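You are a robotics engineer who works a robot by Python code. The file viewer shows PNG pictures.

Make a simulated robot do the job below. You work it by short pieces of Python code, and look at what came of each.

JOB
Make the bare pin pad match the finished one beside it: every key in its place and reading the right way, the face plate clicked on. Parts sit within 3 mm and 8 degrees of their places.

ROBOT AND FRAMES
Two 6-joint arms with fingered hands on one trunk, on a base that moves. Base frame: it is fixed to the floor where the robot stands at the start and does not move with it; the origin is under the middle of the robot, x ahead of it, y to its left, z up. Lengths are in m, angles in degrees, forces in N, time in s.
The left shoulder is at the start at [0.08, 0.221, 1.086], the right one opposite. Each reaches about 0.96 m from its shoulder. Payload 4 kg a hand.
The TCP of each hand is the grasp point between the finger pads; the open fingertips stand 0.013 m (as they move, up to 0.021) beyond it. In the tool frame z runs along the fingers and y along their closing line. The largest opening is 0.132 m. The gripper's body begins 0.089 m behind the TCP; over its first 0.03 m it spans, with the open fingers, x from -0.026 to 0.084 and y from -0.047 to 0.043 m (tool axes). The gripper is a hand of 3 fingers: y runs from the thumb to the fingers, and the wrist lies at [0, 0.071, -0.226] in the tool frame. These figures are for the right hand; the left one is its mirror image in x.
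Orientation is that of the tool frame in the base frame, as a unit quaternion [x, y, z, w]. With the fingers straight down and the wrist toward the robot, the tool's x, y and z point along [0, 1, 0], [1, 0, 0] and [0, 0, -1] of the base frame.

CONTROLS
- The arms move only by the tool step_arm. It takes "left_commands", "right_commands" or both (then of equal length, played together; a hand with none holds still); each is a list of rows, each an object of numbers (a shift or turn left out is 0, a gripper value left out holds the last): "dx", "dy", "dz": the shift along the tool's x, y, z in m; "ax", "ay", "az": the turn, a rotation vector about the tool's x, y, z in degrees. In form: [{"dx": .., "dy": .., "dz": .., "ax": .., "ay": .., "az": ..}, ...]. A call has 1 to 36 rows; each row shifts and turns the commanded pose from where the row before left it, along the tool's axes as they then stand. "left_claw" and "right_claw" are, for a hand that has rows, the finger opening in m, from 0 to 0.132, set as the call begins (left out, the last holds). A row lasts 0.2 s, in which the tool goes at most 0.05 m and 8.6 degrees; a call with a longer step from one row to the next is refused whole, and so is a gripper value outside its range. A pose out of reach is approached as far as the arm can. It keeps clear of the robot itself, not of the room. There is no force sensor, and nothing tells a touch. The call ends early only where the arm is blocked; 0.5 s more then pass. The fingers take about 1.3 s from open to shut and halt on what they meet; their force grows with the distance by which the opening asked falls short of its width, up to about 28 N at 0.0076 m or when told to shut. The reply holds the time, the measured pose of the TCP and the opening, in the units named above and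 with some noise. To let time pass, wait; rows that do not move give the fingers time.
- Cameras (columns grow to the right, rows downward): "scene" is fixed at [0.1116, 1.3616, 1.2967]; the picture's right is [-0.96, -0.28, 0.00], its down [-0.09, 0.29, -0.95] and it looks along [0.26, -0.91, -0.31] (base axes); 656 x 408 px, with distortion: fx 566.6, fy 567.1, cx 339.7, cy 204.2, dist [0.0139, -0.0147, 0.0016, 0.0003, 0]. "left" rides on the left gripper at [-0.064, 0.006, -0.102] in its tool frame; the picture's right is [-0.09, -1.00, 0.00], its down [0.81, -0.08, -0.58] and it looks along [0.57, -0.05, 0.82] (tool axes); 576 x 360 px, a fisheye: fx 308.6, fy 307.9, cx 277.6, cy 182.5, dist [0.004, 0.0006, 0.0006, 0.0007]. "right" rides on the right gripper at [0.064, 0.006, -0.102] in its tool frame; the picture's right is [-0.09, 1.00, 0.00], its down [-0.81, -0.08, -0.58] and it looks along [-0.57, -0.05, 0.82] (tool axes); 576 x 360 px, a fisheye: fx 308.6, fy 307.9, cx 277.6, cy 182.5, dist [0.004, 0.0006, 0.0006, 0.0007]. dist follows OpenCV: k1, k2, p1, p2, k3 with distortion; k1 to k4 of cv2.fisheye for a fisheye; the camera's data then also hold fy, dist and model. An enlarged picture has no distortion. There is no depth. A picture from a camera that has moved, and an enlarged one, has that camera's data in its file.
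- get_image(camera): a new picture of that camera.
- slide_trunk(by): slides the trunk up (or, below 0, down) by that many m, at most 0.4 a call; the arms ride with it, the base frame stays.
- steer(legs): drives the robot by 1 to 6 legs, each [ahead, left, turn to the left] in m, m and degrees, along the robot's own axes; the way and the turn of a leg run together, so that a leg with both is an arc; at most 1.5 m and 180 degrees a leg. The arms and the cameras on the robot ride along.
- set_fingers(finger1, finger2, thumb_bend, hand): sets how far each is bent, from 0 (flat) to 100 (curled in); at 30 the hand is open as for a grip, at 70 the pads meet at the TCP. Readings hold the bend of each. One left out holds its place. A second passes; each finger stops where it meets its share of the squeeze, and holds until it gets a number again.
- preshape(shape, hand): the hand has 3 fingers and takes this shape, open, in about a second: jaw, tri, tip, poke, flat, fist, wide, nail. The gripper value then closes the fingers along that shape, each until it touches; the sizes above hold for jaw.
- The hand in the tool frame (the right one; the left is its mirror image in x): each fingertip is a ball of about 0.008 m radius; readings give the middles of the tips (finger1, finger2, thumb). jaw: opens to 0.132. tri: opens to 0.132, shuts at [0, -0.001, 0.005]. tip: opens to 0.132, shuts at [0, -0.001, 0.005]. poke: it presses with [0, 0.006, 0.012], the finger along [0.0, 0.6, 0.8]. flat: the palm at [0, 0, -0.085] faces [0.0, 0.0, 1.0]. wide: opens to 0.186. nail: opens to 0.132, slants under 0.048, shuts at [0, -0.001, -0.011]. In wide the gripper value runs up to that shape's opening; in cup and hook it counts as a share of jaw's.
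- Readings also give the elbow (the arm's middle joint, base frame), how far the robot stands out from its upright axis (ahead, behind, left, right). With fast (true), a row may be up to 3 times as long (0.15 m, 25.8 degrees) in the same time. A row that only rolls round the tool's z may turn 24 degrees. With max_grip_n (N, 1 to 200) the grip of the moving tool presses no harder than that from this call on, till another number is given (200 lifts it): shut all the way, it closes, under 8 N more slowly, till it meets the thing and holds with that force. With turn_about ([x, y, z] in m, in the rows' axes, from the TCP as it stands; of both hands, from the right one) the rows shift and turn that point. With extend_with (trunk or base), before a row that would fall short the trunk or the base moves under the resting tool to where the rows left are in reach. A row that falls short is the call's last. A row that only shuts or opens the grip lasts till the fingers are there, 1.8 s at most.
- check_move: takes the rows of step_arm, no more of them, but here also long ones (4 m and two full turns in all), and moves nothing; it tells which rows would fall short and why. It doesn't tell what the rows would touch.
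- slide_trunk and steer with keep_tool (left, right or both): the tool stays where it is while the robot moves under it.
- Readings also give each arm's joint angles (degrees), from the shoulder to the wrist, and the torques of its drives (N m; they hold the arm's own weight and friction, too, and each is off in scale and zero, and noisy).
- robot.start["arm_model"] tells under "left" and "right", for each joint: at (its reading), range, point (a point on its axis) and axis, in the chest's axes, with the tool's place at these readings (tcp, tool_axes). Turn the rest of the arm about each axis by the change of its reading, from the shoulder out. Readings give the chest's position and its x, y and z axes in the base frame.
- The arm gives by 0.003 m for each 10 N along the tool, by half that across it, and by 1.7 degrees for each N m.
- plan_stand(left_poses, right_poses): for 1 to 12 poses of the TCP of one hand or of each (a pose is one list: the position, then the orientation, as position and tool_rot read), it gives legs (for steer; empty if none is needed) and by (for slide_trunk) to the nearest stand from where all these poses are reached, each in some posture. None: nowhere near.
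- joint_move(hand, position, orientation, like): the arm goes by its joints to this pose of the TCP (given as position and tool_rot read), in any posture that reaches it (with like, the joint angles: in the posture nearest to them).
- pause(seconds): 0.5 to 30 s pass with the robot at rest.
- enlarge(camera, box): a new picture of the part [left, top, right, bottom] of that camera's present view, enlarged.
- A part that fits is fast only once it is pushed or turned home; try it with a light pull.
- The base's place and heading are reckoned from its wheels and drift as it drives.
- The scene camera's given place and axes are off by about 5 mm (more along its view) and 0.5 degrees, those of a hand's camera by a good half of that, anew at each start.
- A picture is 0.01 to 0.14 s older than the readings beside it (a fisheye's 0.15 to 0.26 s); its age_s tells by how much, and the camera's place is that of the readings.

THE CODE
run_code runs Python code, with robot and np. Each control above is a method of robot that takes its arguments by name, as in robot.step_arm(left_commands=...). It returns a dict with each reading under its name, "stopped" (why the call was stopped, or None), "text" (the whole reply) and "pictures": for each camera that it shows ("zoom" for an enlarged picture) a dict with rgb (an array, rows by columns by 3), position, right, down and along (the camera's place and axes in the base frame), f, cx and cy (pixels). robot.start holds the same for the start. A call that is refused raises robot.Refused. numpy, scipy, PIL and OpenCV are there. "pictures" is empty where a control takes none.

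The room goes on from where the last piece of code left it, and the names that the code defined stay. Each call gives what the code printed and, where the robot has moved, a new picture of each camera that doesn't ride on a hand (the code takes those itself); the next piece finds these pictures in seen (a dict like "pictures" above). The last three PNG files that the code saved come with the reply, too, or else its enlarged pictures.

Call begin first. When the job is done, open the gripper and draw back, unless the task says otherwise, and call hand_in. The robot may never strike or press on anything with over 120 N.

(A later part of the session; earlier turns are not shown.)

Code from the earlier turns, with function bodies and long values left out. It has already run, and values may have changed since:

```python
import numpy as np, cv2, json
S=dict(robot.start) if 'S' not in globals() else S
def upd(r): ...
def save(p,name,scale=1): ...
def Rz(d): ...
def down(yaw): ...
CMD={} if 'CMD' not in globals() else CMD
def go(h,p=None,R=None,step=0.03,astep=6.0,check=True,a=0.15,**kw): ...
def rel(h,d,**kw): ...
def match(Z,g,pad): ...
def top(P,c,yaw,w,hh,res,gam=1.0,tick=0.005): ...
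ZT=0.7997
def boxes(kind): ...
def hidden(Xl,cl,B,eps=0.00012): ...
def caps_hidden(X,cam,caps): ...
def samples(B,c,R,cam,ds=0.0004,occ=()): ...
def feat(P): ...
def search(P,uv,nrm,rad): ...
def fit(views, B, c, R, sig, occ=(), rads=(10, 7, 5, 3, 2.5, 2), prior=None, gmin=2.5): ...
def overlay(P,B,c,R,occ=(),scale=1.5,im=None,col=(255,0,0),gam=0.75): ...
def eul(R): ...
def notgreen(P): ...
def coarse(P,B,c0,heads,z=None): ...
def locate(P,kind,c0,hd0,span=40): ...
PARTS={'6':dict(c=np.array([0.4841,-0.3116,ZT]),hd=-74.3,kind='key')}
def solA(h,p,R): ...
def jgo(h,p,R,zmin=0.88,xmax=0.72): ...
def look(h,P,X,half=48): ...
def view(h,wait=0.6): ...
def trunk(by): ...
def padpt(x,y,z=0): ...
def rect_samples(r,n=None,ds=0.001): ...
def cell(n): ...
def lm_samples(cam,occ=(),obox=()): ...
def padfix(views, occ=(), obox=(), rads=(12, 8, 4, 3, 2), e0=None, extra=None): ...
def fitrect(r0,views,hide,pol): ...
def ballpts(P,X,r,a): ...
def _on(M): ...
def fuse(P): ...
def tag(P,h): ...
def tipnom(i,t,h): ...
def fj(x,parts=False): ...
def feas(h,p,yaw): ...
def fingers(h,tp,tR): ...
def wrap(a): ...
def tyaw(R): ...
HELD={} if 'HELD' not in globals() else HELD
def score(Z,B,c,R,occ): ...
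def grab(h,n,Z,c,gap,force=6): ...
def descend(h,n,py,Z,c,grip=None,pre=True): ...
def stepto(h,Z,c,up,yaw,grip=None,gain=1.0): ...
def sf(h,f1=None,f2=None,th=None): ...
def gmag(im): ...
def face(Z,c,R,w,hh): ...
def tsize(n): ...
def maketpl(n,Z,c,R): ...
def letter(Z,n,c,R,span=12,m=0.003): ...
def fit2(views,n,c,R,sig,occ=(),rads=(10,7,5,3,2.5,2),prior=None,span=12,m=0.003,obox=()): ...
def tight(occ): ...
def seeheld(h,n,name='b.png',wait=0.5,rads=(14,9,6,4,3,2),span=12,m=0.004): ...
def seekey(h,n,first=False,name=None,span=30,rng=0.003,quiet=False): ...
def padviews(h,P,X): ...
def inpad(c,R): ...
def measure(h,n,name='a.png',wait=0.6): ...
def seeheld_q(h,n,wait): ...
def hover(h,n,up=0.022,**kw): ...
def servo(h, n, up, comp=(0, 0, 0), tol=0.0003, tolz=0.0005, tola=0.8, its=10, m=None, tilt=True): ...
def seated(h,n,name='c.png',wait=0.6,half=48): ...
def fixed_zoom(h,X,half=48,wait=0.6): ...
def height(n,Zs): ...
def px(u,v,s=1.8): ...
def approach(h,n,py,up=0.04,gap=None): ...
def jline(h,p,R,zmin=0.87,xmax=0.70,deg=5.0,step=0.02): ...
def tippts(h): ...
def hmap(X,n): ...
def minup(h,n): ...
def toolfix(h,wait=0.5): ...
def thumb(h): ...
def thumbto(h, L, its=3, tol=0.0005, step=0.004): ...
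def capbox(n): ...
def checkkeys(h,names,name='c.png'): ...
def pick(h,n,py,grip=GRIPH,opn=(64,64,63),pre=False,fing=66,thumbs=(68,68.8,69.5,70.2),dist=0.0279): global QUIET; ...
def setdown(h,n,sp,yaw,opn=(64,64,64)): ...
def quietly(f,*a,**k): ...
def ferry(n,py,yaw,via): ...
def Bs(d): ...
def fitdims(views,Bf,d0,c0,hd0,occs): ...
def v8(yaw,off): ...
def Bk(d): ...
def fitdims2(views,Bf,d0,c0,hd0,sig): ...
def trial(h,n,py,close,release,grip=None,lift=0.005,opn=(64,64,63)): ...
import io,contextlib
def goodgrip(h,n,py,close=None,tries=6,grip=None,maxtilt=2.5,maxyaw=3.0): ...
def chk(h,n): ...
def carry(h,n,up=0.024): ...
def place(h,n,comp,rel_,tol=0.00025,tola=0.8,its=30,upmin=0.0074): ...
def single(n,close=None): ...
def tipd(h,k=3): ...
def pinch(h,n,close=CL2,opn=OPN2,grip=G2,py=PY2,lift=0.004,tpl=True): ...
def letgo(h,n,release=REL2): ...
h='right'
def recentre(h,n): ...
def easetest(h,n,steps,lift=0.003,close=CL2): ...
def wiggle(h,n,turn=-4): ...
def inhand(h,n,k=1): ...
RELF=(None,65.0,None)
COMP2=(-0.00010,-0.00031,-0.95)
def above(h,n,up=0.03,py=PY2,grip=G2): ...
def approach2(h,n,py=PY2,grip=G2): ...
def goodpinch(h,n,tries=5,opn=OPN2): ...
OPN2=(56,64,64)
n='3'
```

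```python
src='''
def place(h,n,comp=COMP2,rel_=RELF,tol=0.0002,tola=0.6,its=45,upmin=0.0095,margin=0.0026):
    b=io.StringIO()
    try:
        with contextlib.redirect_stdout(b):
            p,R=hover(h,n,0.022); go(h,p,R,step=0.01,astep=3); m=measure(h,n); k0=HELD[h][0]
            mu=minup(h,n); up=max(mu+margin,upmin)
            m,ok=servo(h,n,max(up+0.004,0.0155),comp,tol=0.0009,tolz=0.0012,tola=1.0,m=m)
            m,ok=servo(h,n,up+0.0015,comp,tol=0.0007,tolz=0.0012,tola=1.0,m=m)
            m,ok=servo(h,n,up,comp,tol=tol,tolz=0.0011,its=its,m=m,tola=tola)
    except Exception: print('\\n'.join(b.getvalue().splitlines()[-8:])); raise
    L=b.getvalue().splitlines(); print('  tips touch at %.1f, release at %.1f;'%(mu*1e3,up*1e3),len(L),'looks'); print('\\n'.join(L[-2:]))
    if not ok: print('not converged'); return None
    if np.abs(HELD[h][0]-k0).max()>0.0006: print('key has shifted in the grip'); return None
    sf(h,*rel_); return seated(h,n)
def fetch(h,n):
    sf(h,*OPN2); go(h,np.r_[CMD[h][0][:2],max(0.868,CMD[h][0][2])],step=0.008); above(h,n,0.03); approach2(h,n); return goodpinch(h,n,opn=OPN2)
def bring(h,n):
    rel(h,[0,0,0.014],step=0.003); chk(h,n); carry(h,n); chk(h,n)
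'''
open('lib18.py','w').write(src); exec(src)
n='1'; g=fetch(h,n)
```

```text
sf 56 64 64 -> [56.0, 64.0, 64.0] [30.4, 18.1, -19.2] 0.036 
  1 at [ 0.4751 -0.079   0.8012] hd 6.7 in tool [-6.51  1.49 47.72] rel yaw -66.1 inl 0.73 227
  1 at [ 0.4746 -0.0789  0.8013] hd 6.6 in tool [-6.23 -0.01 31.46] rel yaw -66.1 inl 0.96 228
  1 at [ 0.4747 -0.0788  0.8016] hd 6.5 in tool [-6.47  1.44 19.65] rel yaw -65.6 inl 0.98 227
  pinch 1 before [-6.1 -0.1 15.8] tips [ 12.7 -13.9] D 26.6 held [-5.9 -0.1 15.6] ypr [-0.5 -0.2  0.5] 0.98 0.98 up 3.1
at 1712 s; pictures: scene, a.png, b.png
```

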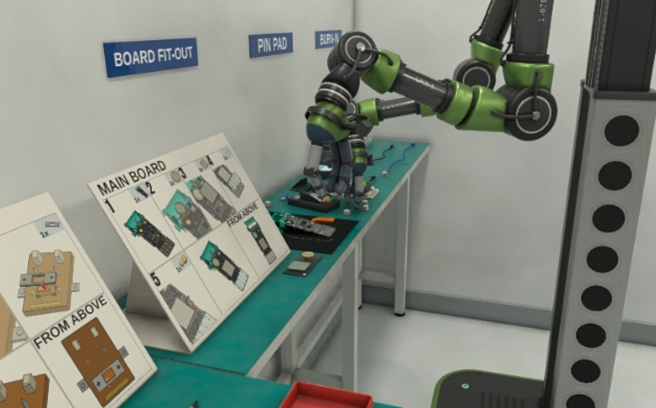

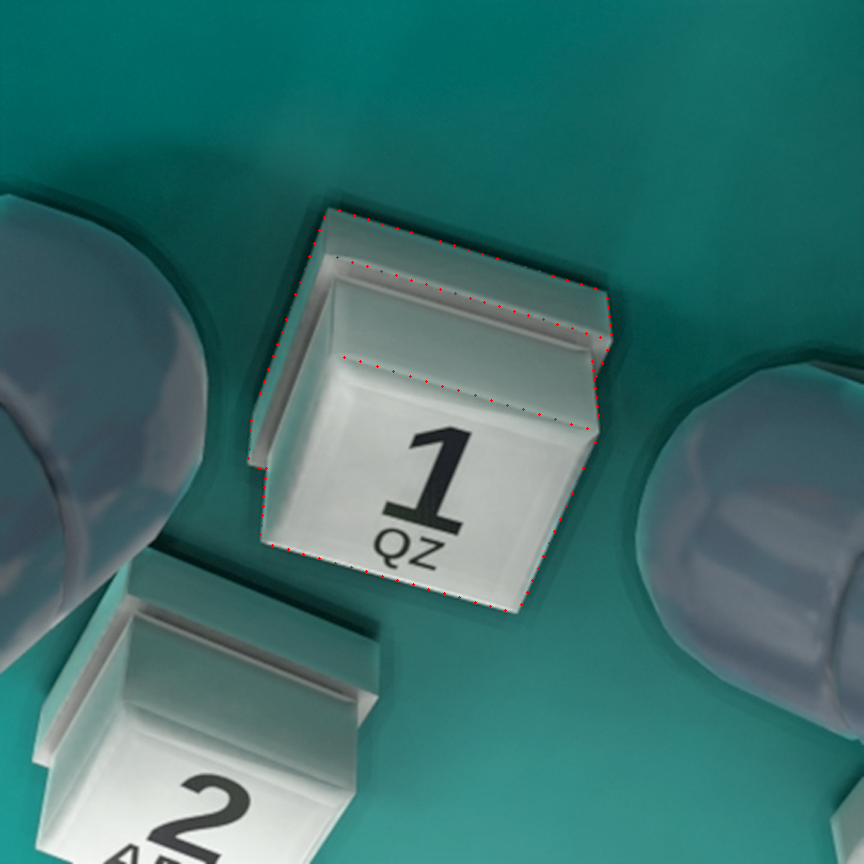

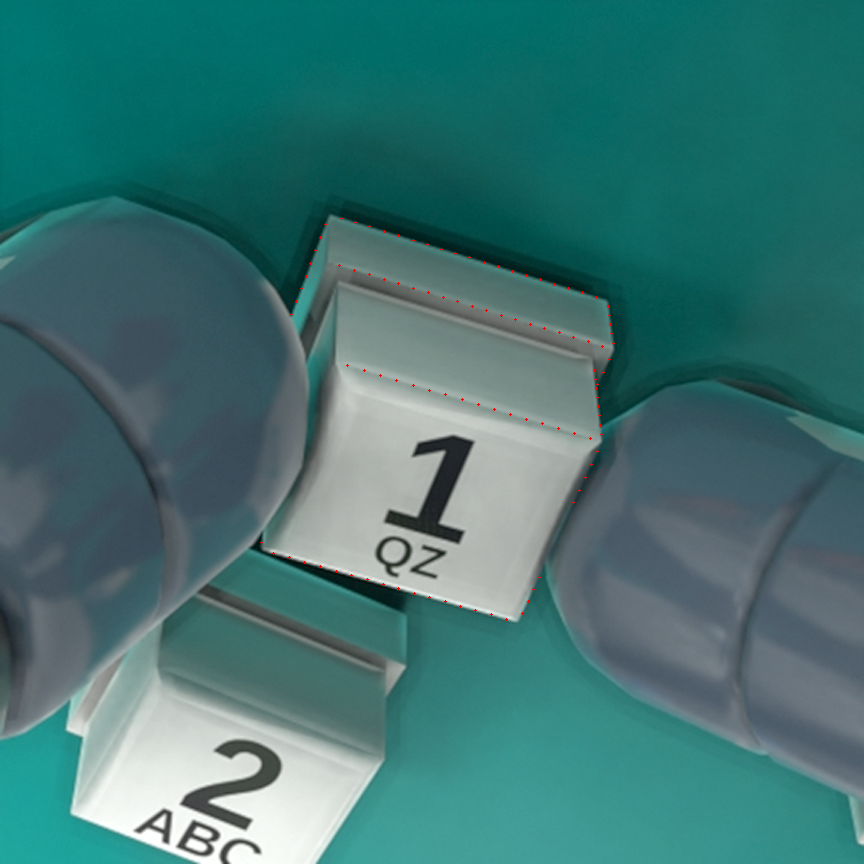

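```python
bring(h,n); Z=place(h,n)
```

```text
held 1 [-5.97 -0.11 15.82] hd,pitch,roll [ 6.1 -0.1  0.4] inl 0.98 181 ncc 0.99 sd [0.11 0.07 0.21 0.27 0.26 0.27]
  held 1 [-5.96 -0.12 15.88] hd,pitch,roll [-1.3 -0.2  0.3] inl 0.96 180 ncc 0.98 sd [0.12 0.06 0.23 0.27 0.3  0.28]
  tips touch at 6.7, release at 9.5; 5 looks
  1 off cell [-0.44  0.45 10.06] ypr [-1.1 -0.1  0.3] | key [-5.9 -0.1 15.8] 0.94 0.98 | pad 0.95 269 [0.04 0.06 0.16] [-0.1 -0.   0.5]
  1 off cell [-0.37  0.42 10.13] ypr [-1.1 -0.1  0.3] | key [-5.9 -0.1 15.8] 0.95 0.98 | pad 0.94 269 [0.04 0.06 0.16] [-0.1 -0.   0.4]
  sf None 65.0 None -> [56.0, 65.0, 67.0] [30.4, 16.1, -13.9] 0.0312 
  1 top face as if seated: off [-0.28 -0.23] yaw 0.0 ncc 0.97 | pad 0.96 284
at 1728 s; pictures: scene, b.png, a.png, c.png
```

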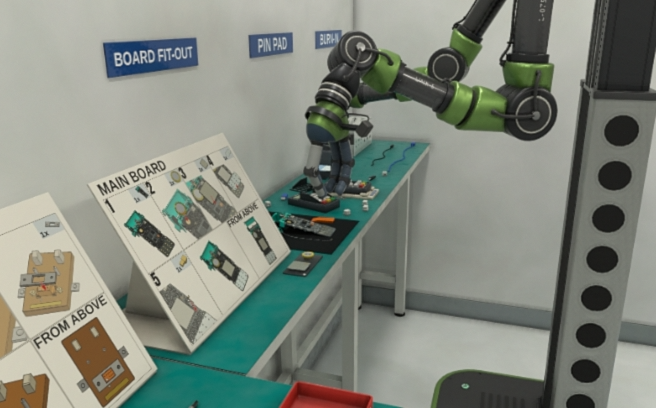

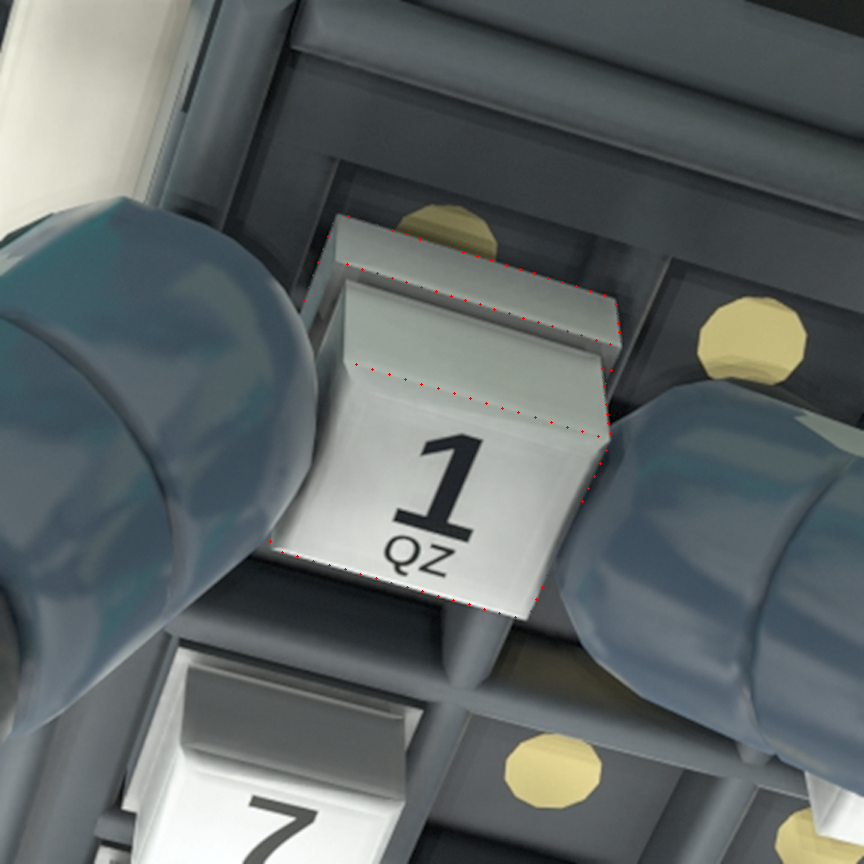

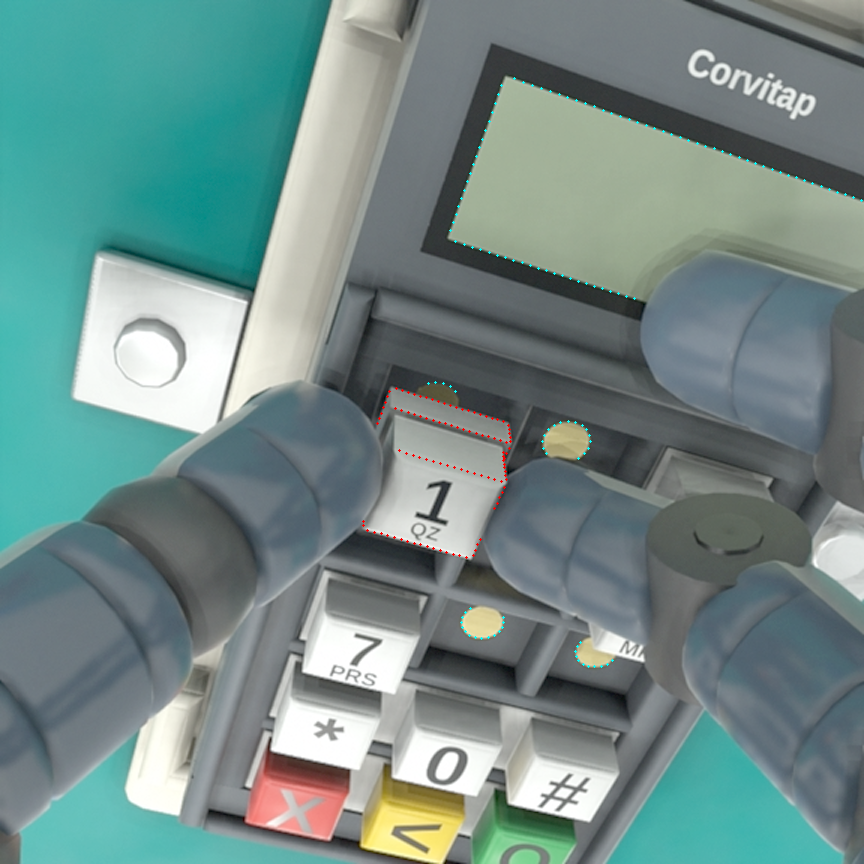

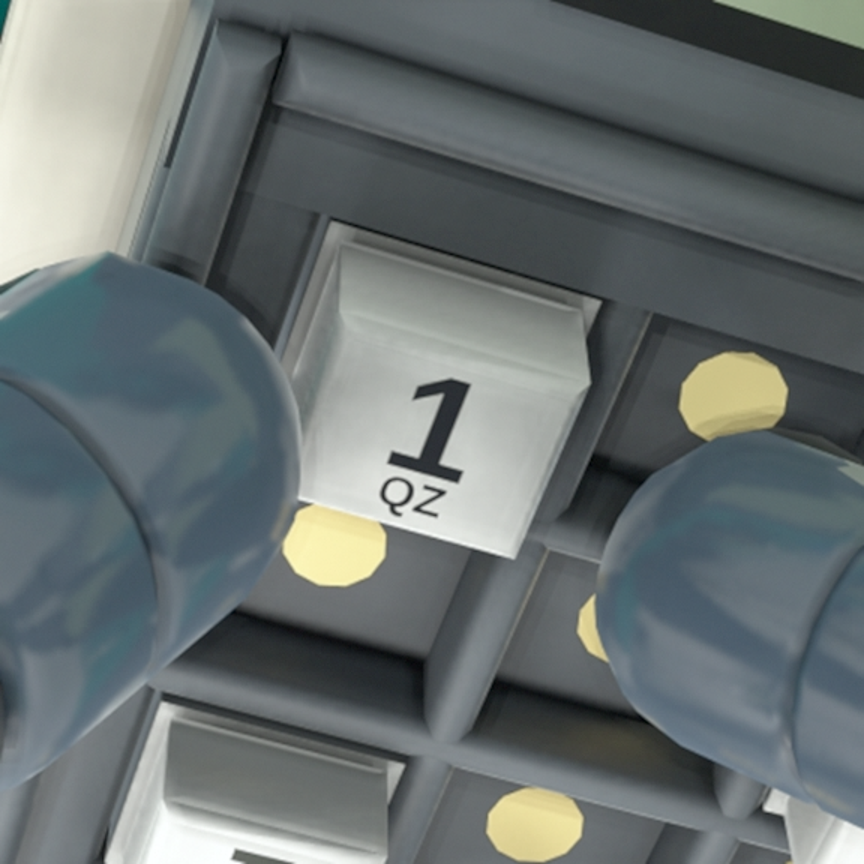

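```python
src='''
def fetch(h,n):
    go(h,np.r_[CMD[h][0][:2],max(0.868,CMD[h][0][2])],step=0.006); sf(h,*OPN2); above(h,n,0.03); approach2(h,n); return goodpinch(h,n,opn=OPN2)
'''
open('lib18.py','a').write(src); exec(src)
n='4'; g=fetch(h,n)
```

```text
sf 56 64 64 -> [56.0, 64.0, 64.0] [30.4, 17.7, -18.9] 0.0362 
  4 at [ 0.4909 -0.0283  0.8013] hd -31.6 in tool [-6.8  -0.49 45.84] rel yaw -66.0 inl 0.94 228
  4 at [ 0.4899 -0.0276  0.8013] hd -31.4 in tool [-6.71 -0.21 31.06] rel yaw -66.0 inl 0.88 228
  4 at [ 0.4901 -0.0284  0.8011] hd -31.5 in tool [-5.5   1.82 21.26] rel yaw -66.0 inl 0.85 227
  pinch 4 before [-6.5  0.6 15.5] tips [ 12.7 -15. ] D 27.7 held [-6.  -0.3 15.6] ypr [-0.6 -0.1  0.1] 0.83 0.99 up 2.6
at 1745 s; pictures: scene, a.png, b.png
```

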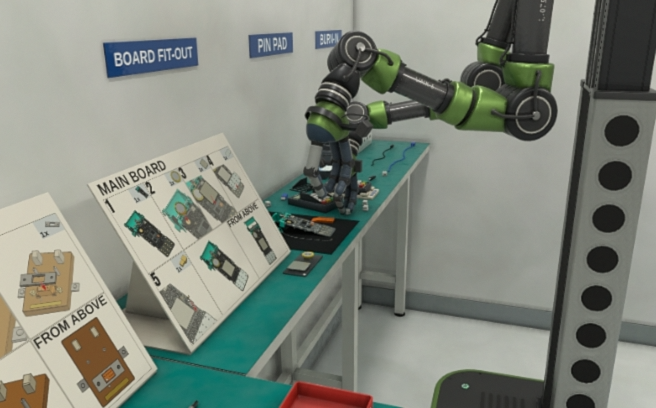

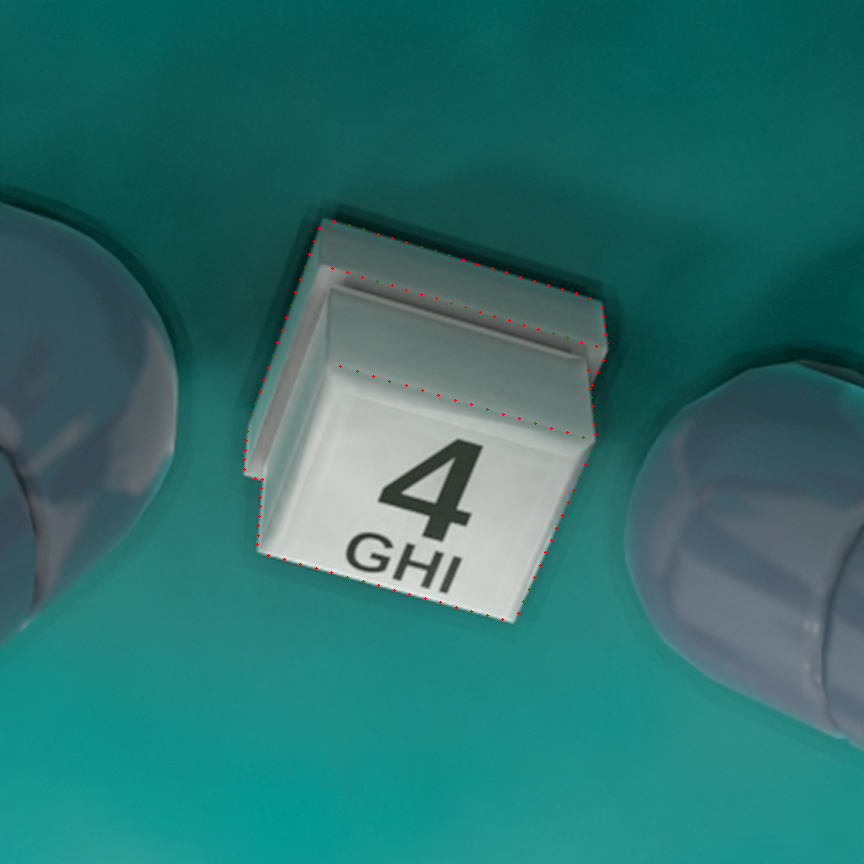

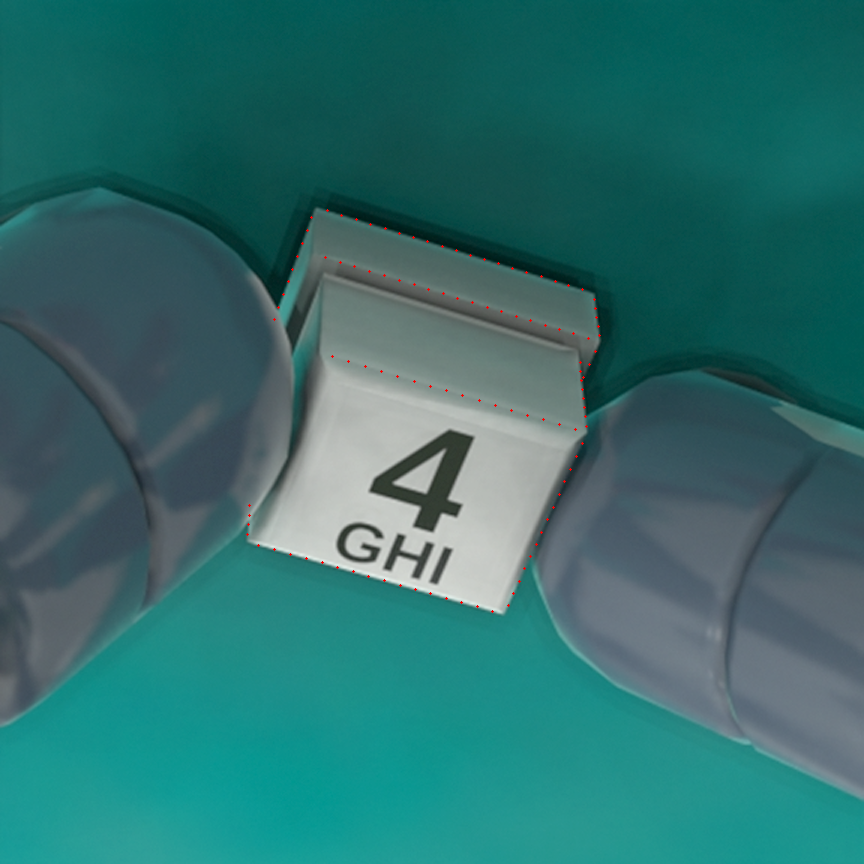

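```python
bring(h,n); Z=place(h,n)
```

```text
held 4 [-6.06 -0.34 15.78] hd,pitch,roll [-32.2  -0.    0.2] inl 0.93 199 ncc 0.98 sd [0.12 0.05 0.22 0.24 0.31 0.27]
  held 4 [-6.05 -0.34 15.85] hd,pitch,roll [-1.6  0.1  0.1] inl 0.93 197 ncc 0.98 sd [0.12 0.06 0.22 0.26 0.3  0.28]
  tips touch at 6.3, release at 9.5; 12 looks
  4 off cell [0.53 0.12 9.69] ypr [-1.1  0.   0.1] | key [-6.  -0.4 15.9] 0.92 0.98 | pad 0.97 256 [0.05 0.07 0.16] [-0.3  0.1 -0.3]
  4 off cell [-0.39  0.33  9.35] ypr [-1.1  0.1  0.1] | key [-6.  -0.4 15.8] 0.91 0.98 | pad 0.95 266 [0.05 0.07 0.15] [ 0.3  0.9 -0.5]
  sf None 65.0 None -> [56.0, 65.0, 67.0] [30.4, 16.7, -15.0] 0.0316 
  4 top face as if seated: off [-0.25 -0.22] yaw -0.5 ncc 0.97 | pad 0.93 308
at 1768 s; pictures: scene, b.png, a.png, c.png
```

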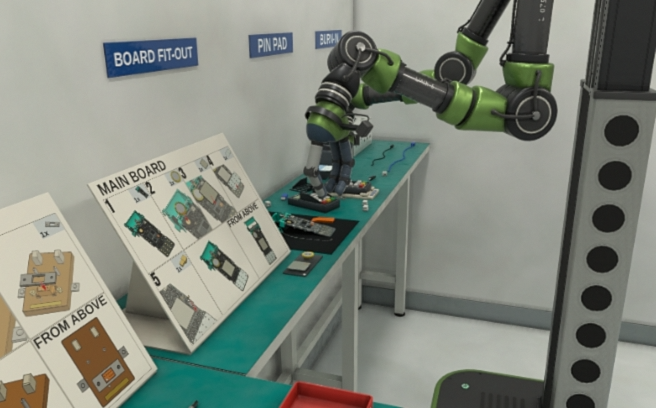

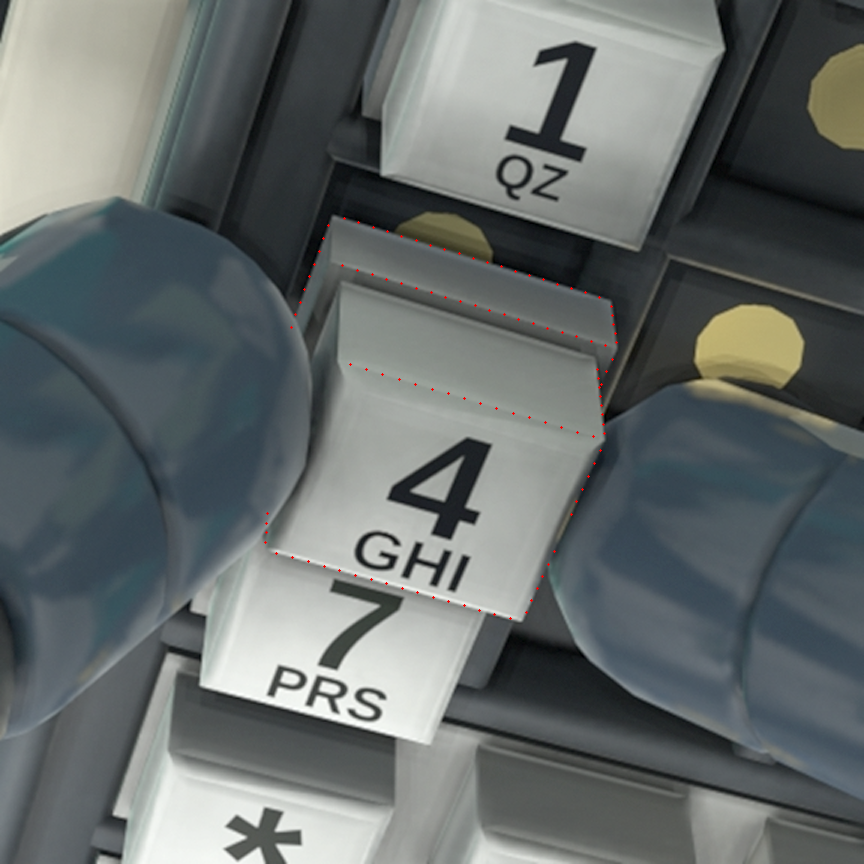

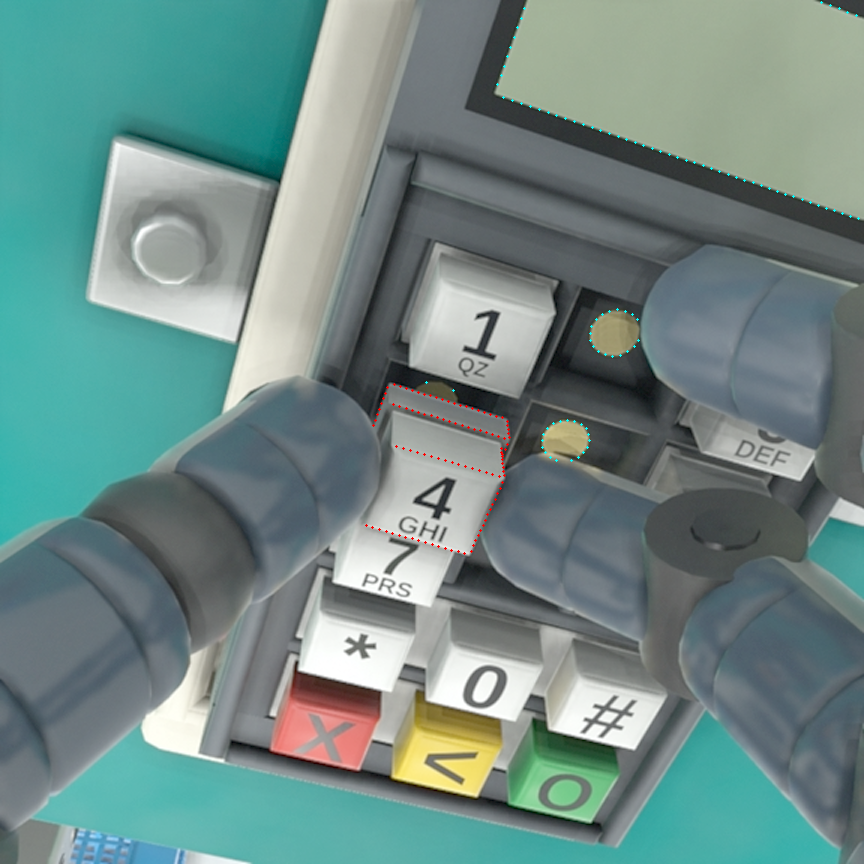

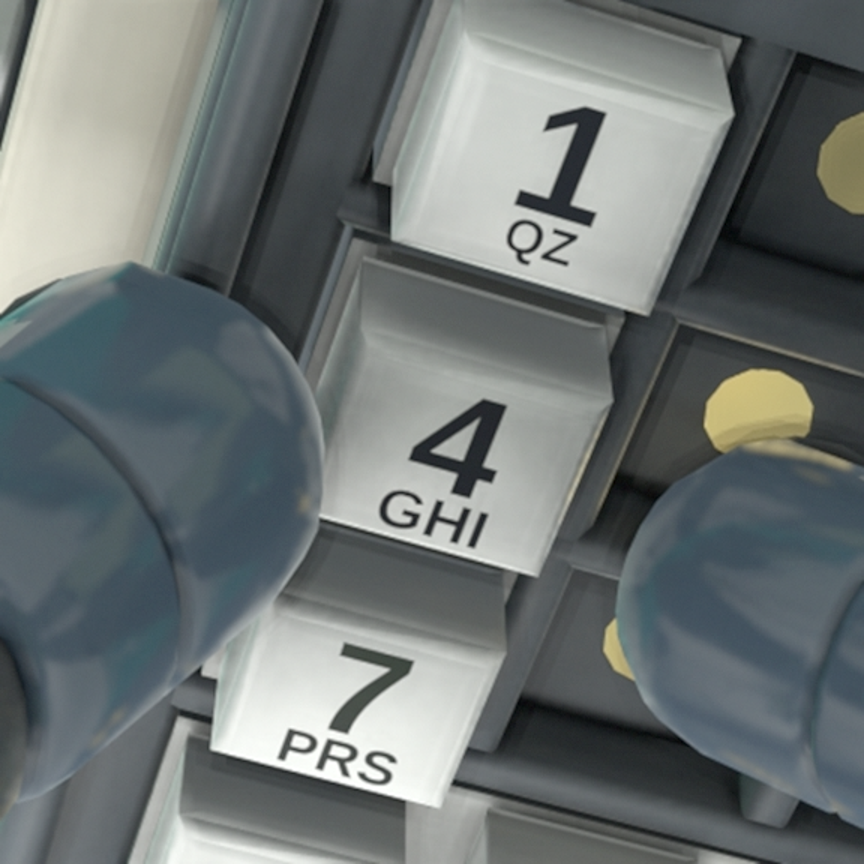

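```python
COMP2=(-0.00008,-0.00042,-0.9)
n='2'; g=fetch(h,n); bring(h,n); Z=place(h,n,comp=COMP2,margin=0.0024,tol=0.00018)
```

```text
sf 56 64 64 -> [56.0, 64.0, 64.0] [30.4, 17.9, -19.4] 0.0361 
  2 at [ 0.4508 -0.077   0.8019] hd -2.0 in tool [-3.38  1.56 45.48] rel yaw -65.8 inl 0.96 227
  2 at [ 0.4515 -0.0766  0.8016] hd -1.9 in tool [-8.07  1.3  30.8 ] rel yaw -65.9 inl 0.95 227
  2 at [ 0.4509 -0.077   0.8006] hd -1.9 in tool [-6.47  0.53 21.36] rel yaw -65.9 inl 0.97 228
  pinch 2 before [-6.5  0.2 16.3] tips [ 12.9 -14.4] D 27.3 held [-5.6 -0.  16.5] ypr [-0.9  0.2 -0.3] 0.98 0.98 up 2.5
  held 2 [-5.61 -0.06 16.59] hd,pitch,roll [-2.8  0.2 -0.3] inl 0.99 192 ncc 0.98 sd [0.12 0.05 0.23 0.24 0.29 0.27]
  held 2 [-5.65 -0.09 16.64] hd,pitch,roll [-1.   0.4  0. ] inl 0.95 191 ncc 0.98 sd [0.12 0.06 0.23 0.25 0.29 0.27]
  tips touch at 9.9, release at 12.3; 25 looks
  2 off cell [-0.76  0.71 12.55] ypr [-1.   0.2  0.2] | key [-5.6 -0.1 16.6] 0.94 0.98 | pad 0.95 298 [0.04 0.06 0.12] [-0.5 -0.   0.1]
  2 off cell [-0.07  0.5  12.33] ypr [-0.9  0.3  0.2] | key [-5.6 -0.1 16.5] 0.94 0.98 | pad 0.97 300 [0.04 0.06 0.12] [0.4 0.6 0.4]
  sf None 65.0 None -> [56.0, 65.0, 66.0] [30.4, 15.6, -14.4] 0.0319 
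  2 top face as if seated: off [-0.27  0.01] yaw -0.5 ncc 0.97 | pad 0.97 300
at 1823 s; pictures: scene, b.png, a.png, c.png
```

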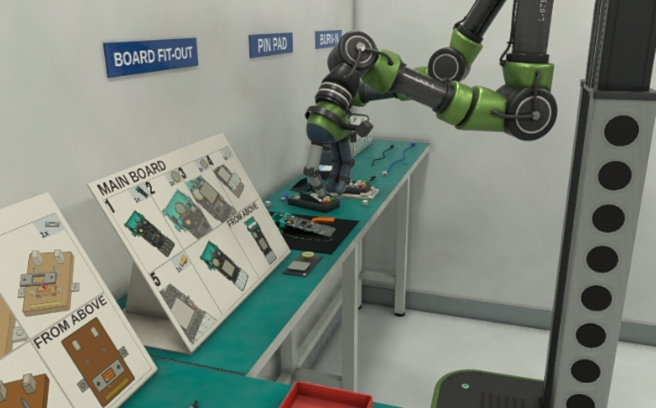

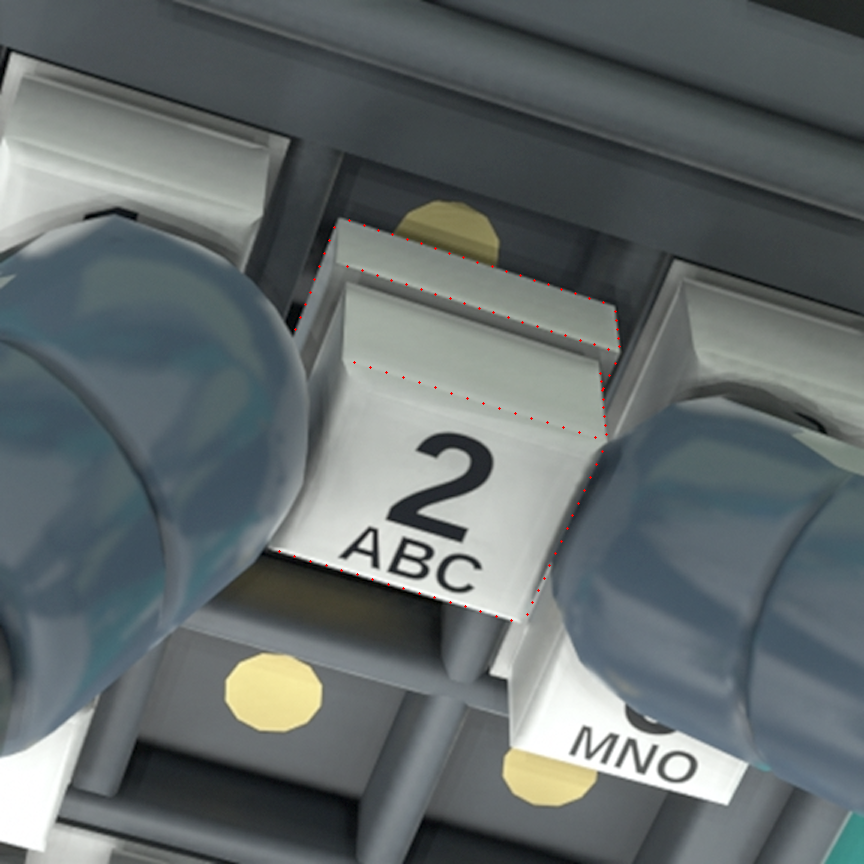

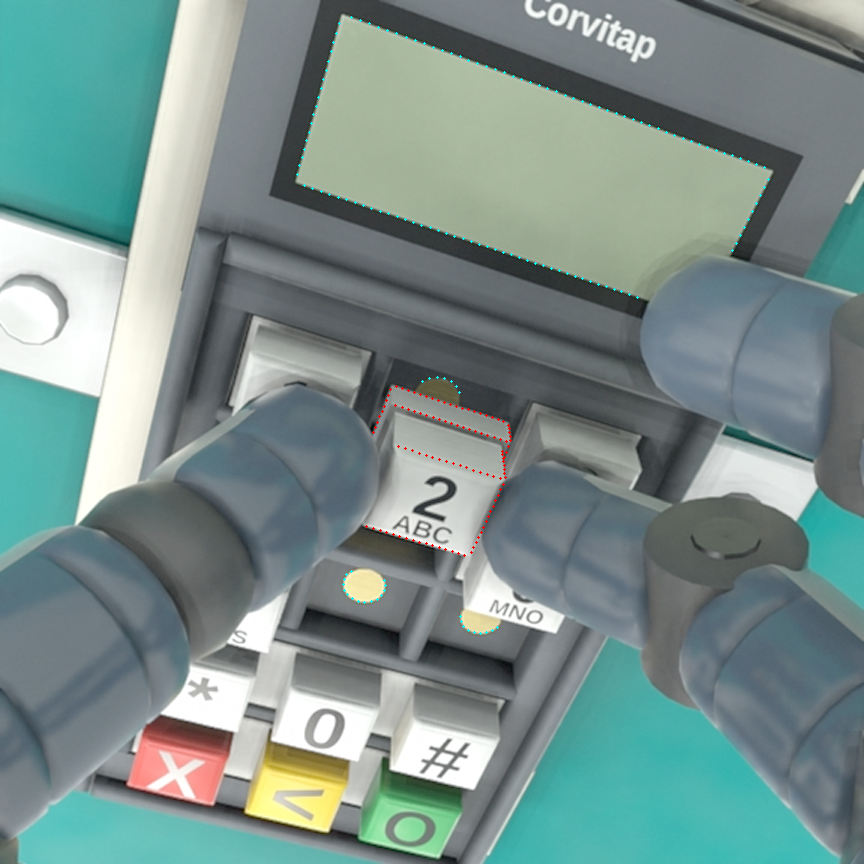

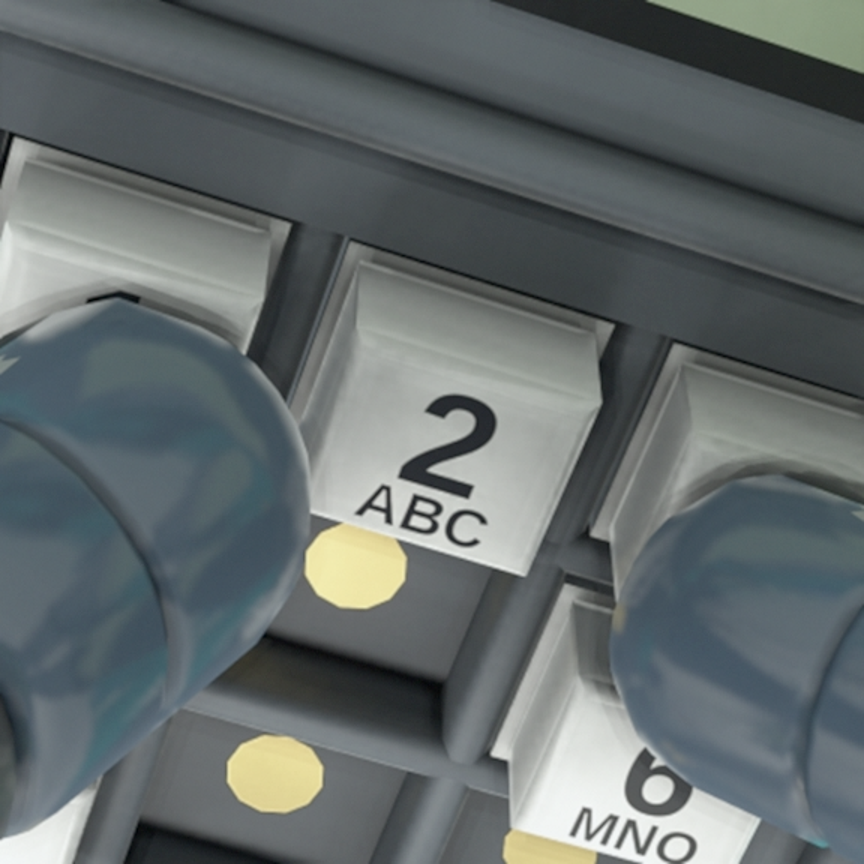

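```python
n='5'
go(h,np.r_[CMD[h][0][:2],0.88],step=0.006); sf(h,*OPN2); above(h,n,0.06)
P=view(h,0.6); save(P,'c.png',1.6)
Z=look(h,P,PARTS[n]['c']+[0,0,0.007],48); c,R,q=locate(Z,'key',PARTS[n]['c'],PARTS[n]['hd'],20); print(c,eul(R),q)
save(overlay(Z,boxes('key'),c,R),'a.png'); save(top(P,np.r_[c[:2],ZT+0.003],0,0.14,0.14,0.0002,tick=0.01),'b.png'); print(S[h+'_joint angles'])
```

```text
sf 56 64 64 -> [56.0, 64.0, 64.0] [30.4, 18.4, -19.2] 0.036 
[ 0.4748 -0.4483  0.8012] [-66.922   0.     -0.   ] (np.float64(0.98), 0.88)
[38.7, 10.4, 0.0, 78.8, 39.8, -86.4, 92.7]
at 1830 s; pictures: scene, c.png, a.png, b.png
```

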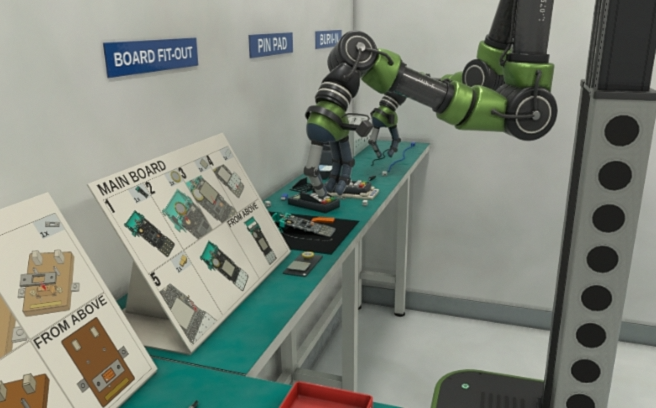

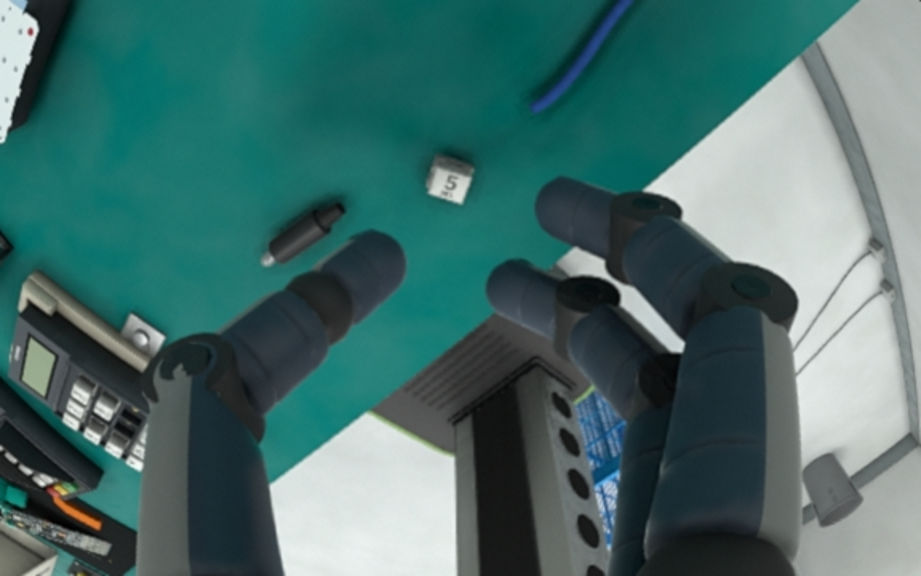

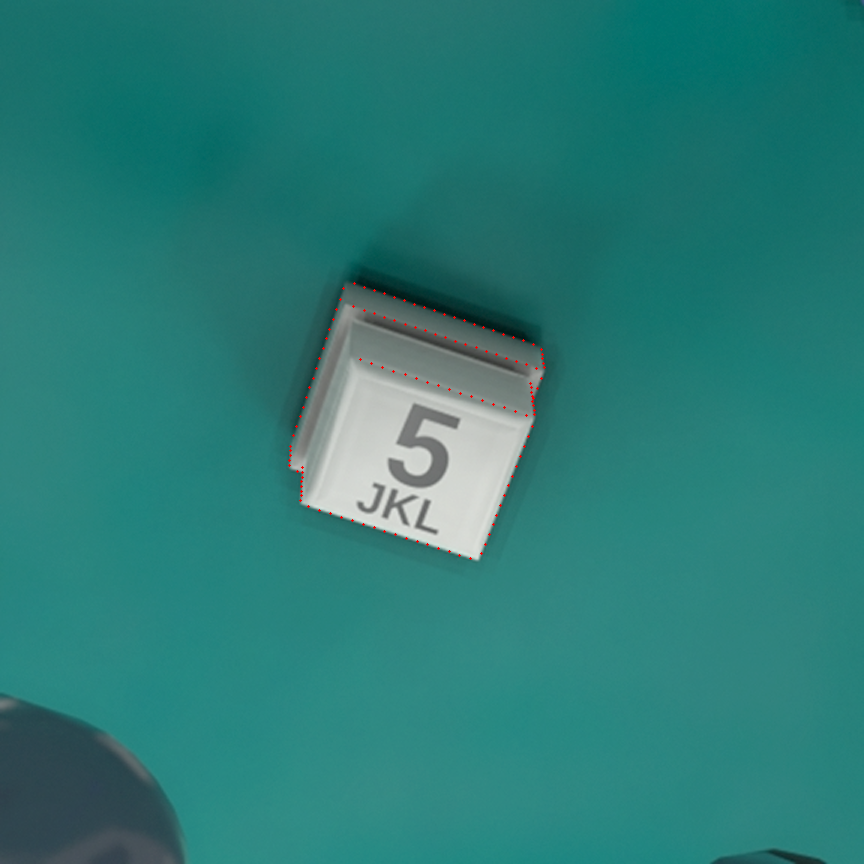

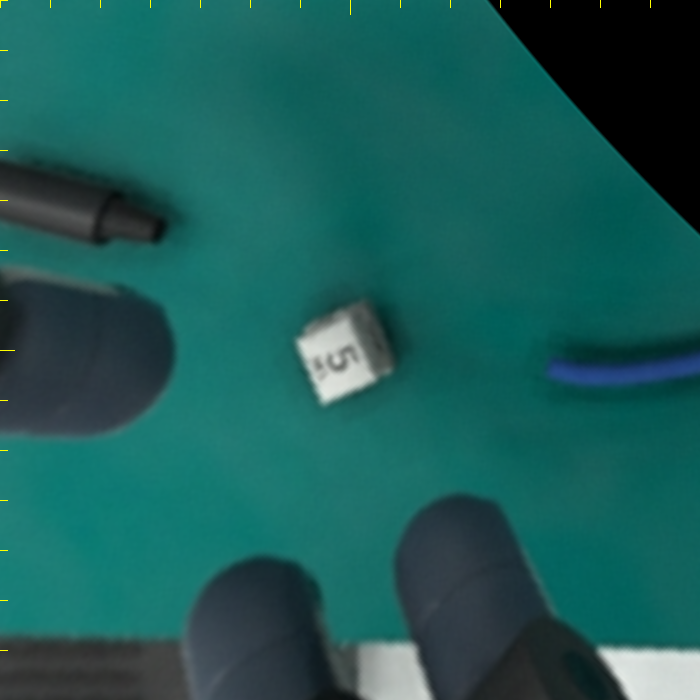

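```python
PARTS[n].update(c=np.r_[c[:2],ZT],hd=eul(R)[0])
OPN5=(65,64,64); sf(h,*OPN5); upd(robot.pause(seconds=0.5))
above(h,n,0.03); approach2(h,n); g=goodpinch(h,n,opn=OPN5); P=view(h,0.5); save(P,'c.png',1.6)
```

```text
sf 65 64 64 -> [63.0, 64.0, 64.0] [20.0, 18.4, -19.2] 0.0249 
  5 at [ 0.4742 -0.4482  0.801 ] hd -67.0 in tool [-6.9   1.75 45.48] rel yaw -66.0 inl 0.98 180
  5 at [ 0.4743 -0.448   0.801 ] hd -66.9 in tool [-5.76  0.38 30.43] rel yaw -66.1 inl 0.97 215
  5 at [ 0.4753 -0.448   0.8014] hd -66.9 in tool [-6.69  1.85 21.86] rel yaw -66.0 inl 0.89 224
  pinch 5 before [-6.4  0.  16.5] tips [ 13.3 -14.1] D 27.4 held [-6.3 -0.2 16.5] ypr [-0.9 -0.2  0.4] 0.93 0.98 up 1.7
at 1844 s; pictures: scene, a.png, b.png, c.png
```

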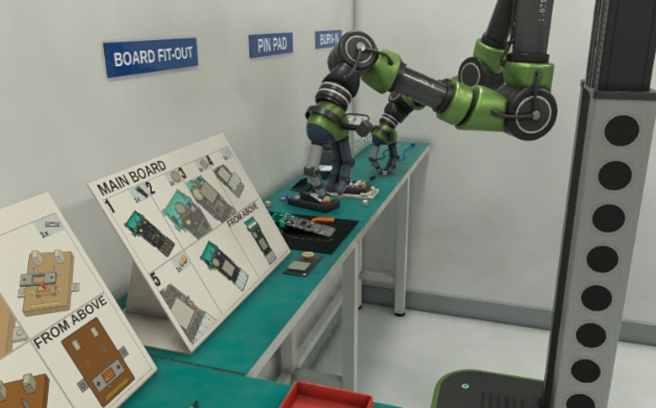

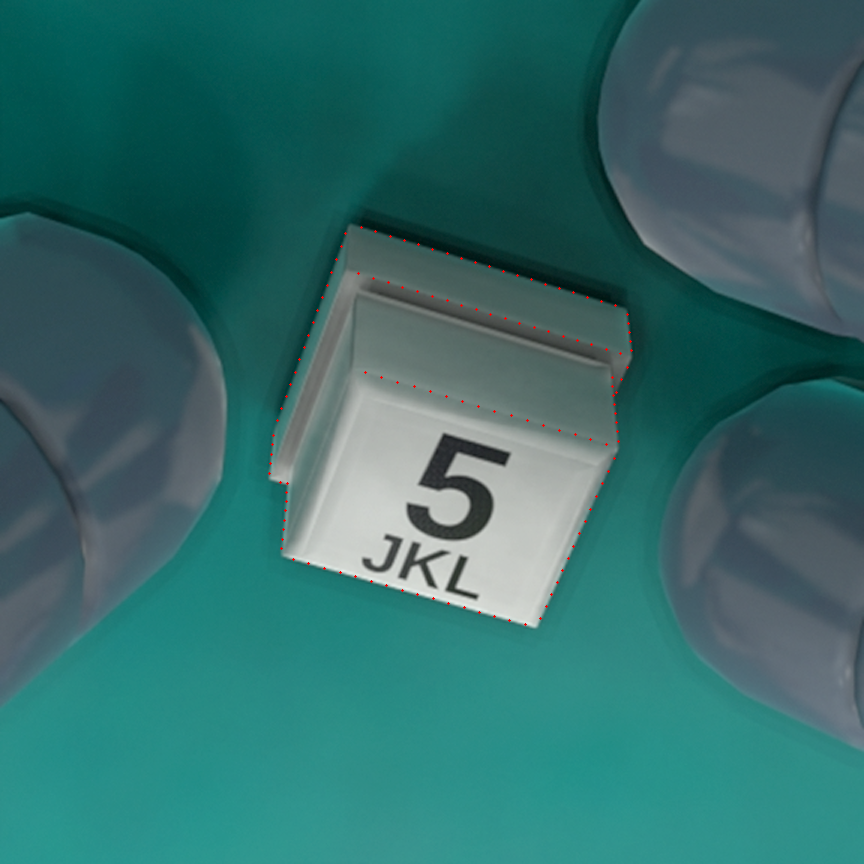

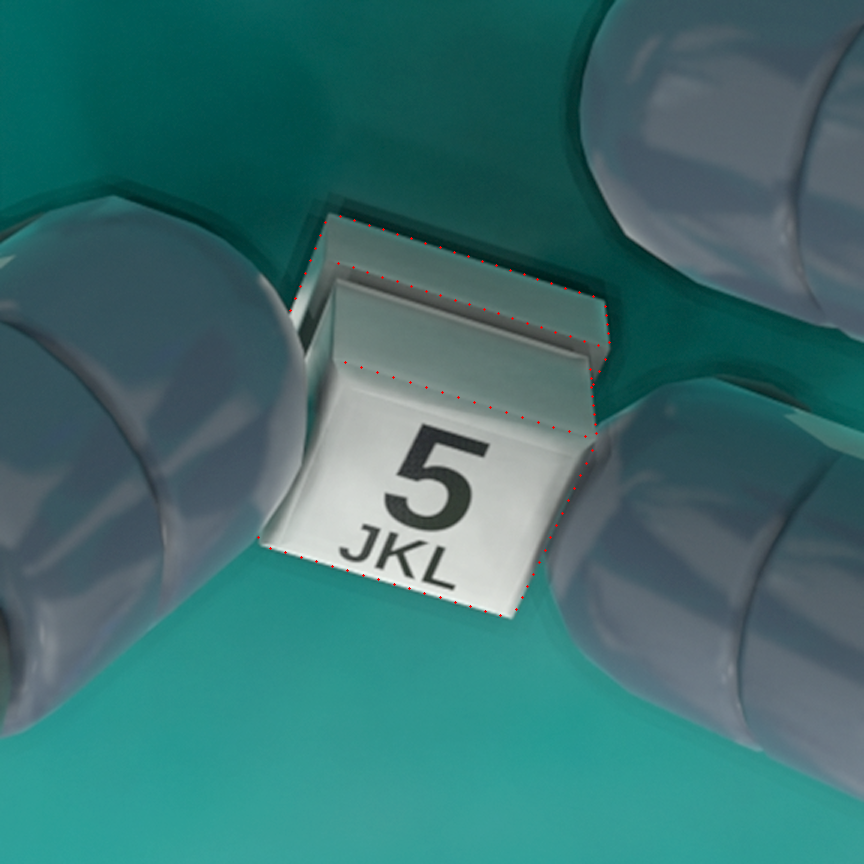

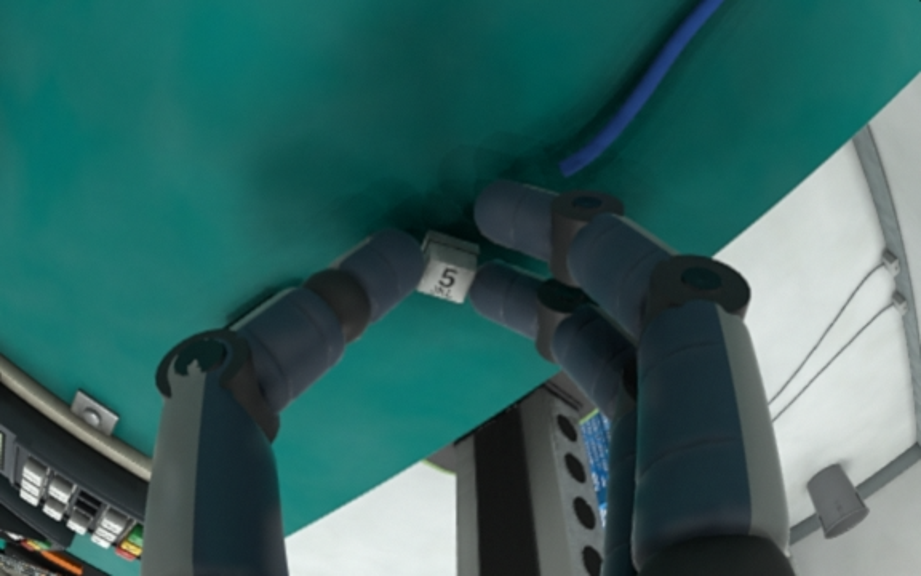

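```python
src='''
def putdown(h,n,sp,hd=0.0,z=None):
    cl,Rl=HELD[h]; R=Rz(hd)@Rl.T; R=down(tyaw(R)); p=np.r_[sp,ZT+0.018]-R@cl; zz=max(CMD[h][0][2],p[2]) if z is None else z
    go(h,np.r_[CMD[h][0][:2],zz],step=0.005); go(h,np.r_[p[:2],zz],R,step=0.01,astep=3); go(h,p,R,step=0.008)
    P,Z,c,Rk,q=seeheld(h,n); assert q['ncc']>0.6
    go(h,CMD[h][0]+np.r_[sp,ZT+0.006]-c,step=0.005,a=0,check=False); P,Z,c,Rk,q=seeheld_q(h,n,0.5)
    rel(h,[0,0,ZT+0.002-c[2]],step=0.002); return letgo(h,n,RELF)
'''
open('lib18.py','a').write(src); exec(src)
rel(h,[0,0,0.018],step=0.003); chk(h,n)
putdown(h,n,(0.465,-0.318)); print(PARTS['5'])
n='8'; g=fetch(h,n)
```

```text
held 5 [-6.39 -0.27 16.77] hd,pitch,roll [-67.8  -0.3   0.4] inl 0.92 190 ncc 0.98 sd [0.09 0.09 0.22 0.27 0.29 0.28]
  held 5 [-6.23 -0.26 16.65] hd,pitch,roll [ 0.2 -0.5  0.5] inl 0.97 190 ncc 0.97 sd [0.12 0.06 0.22 0.27 0.29 0.28]
    let go: drop 2.0 moved (key x,y) [ 0.28 -0.46] turn 1.2 pitch,roll [-0.5  0.6] 0.96
{'c': array([ 0.4662, -0.3183,  0.8012]), 'hd': np.float64(1.480746706878618), 'kind': 'key'}
  sf 56 64 64 -> [60.0, 64.0, 64.0] [25.2, 18.1, -19.1] 0.0308 
  8 at [ 0.4631 -0.1205  0.8015] hd -1.2 in tool [-7.48  0.66 46.88] rel yaw -65.9 inl 0.95 227
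  8 at [ 0.4635 -0.1205  0.8011] hd -1.1 in tool [-5.52  2.22 31.68] rel yaw -66.0 inl 0.97 227
  8 at [ 0.463  -0.1211  0.8004] hd -0.9 in tool [-6.98 -0.73 20.36] rel yaw -66.1 inl 0.97 228
  pinch 8 before [-6.1  0.7 15.6] tips [ 12.8 -14.3] D 27.1 held [-5.9 -0.2 15.8] ypr [-1.2 -0.1  0.3] 0.94 0.99 up 2.7
at 1876 s; pictures: scene, c.png, a.png, b.png
```

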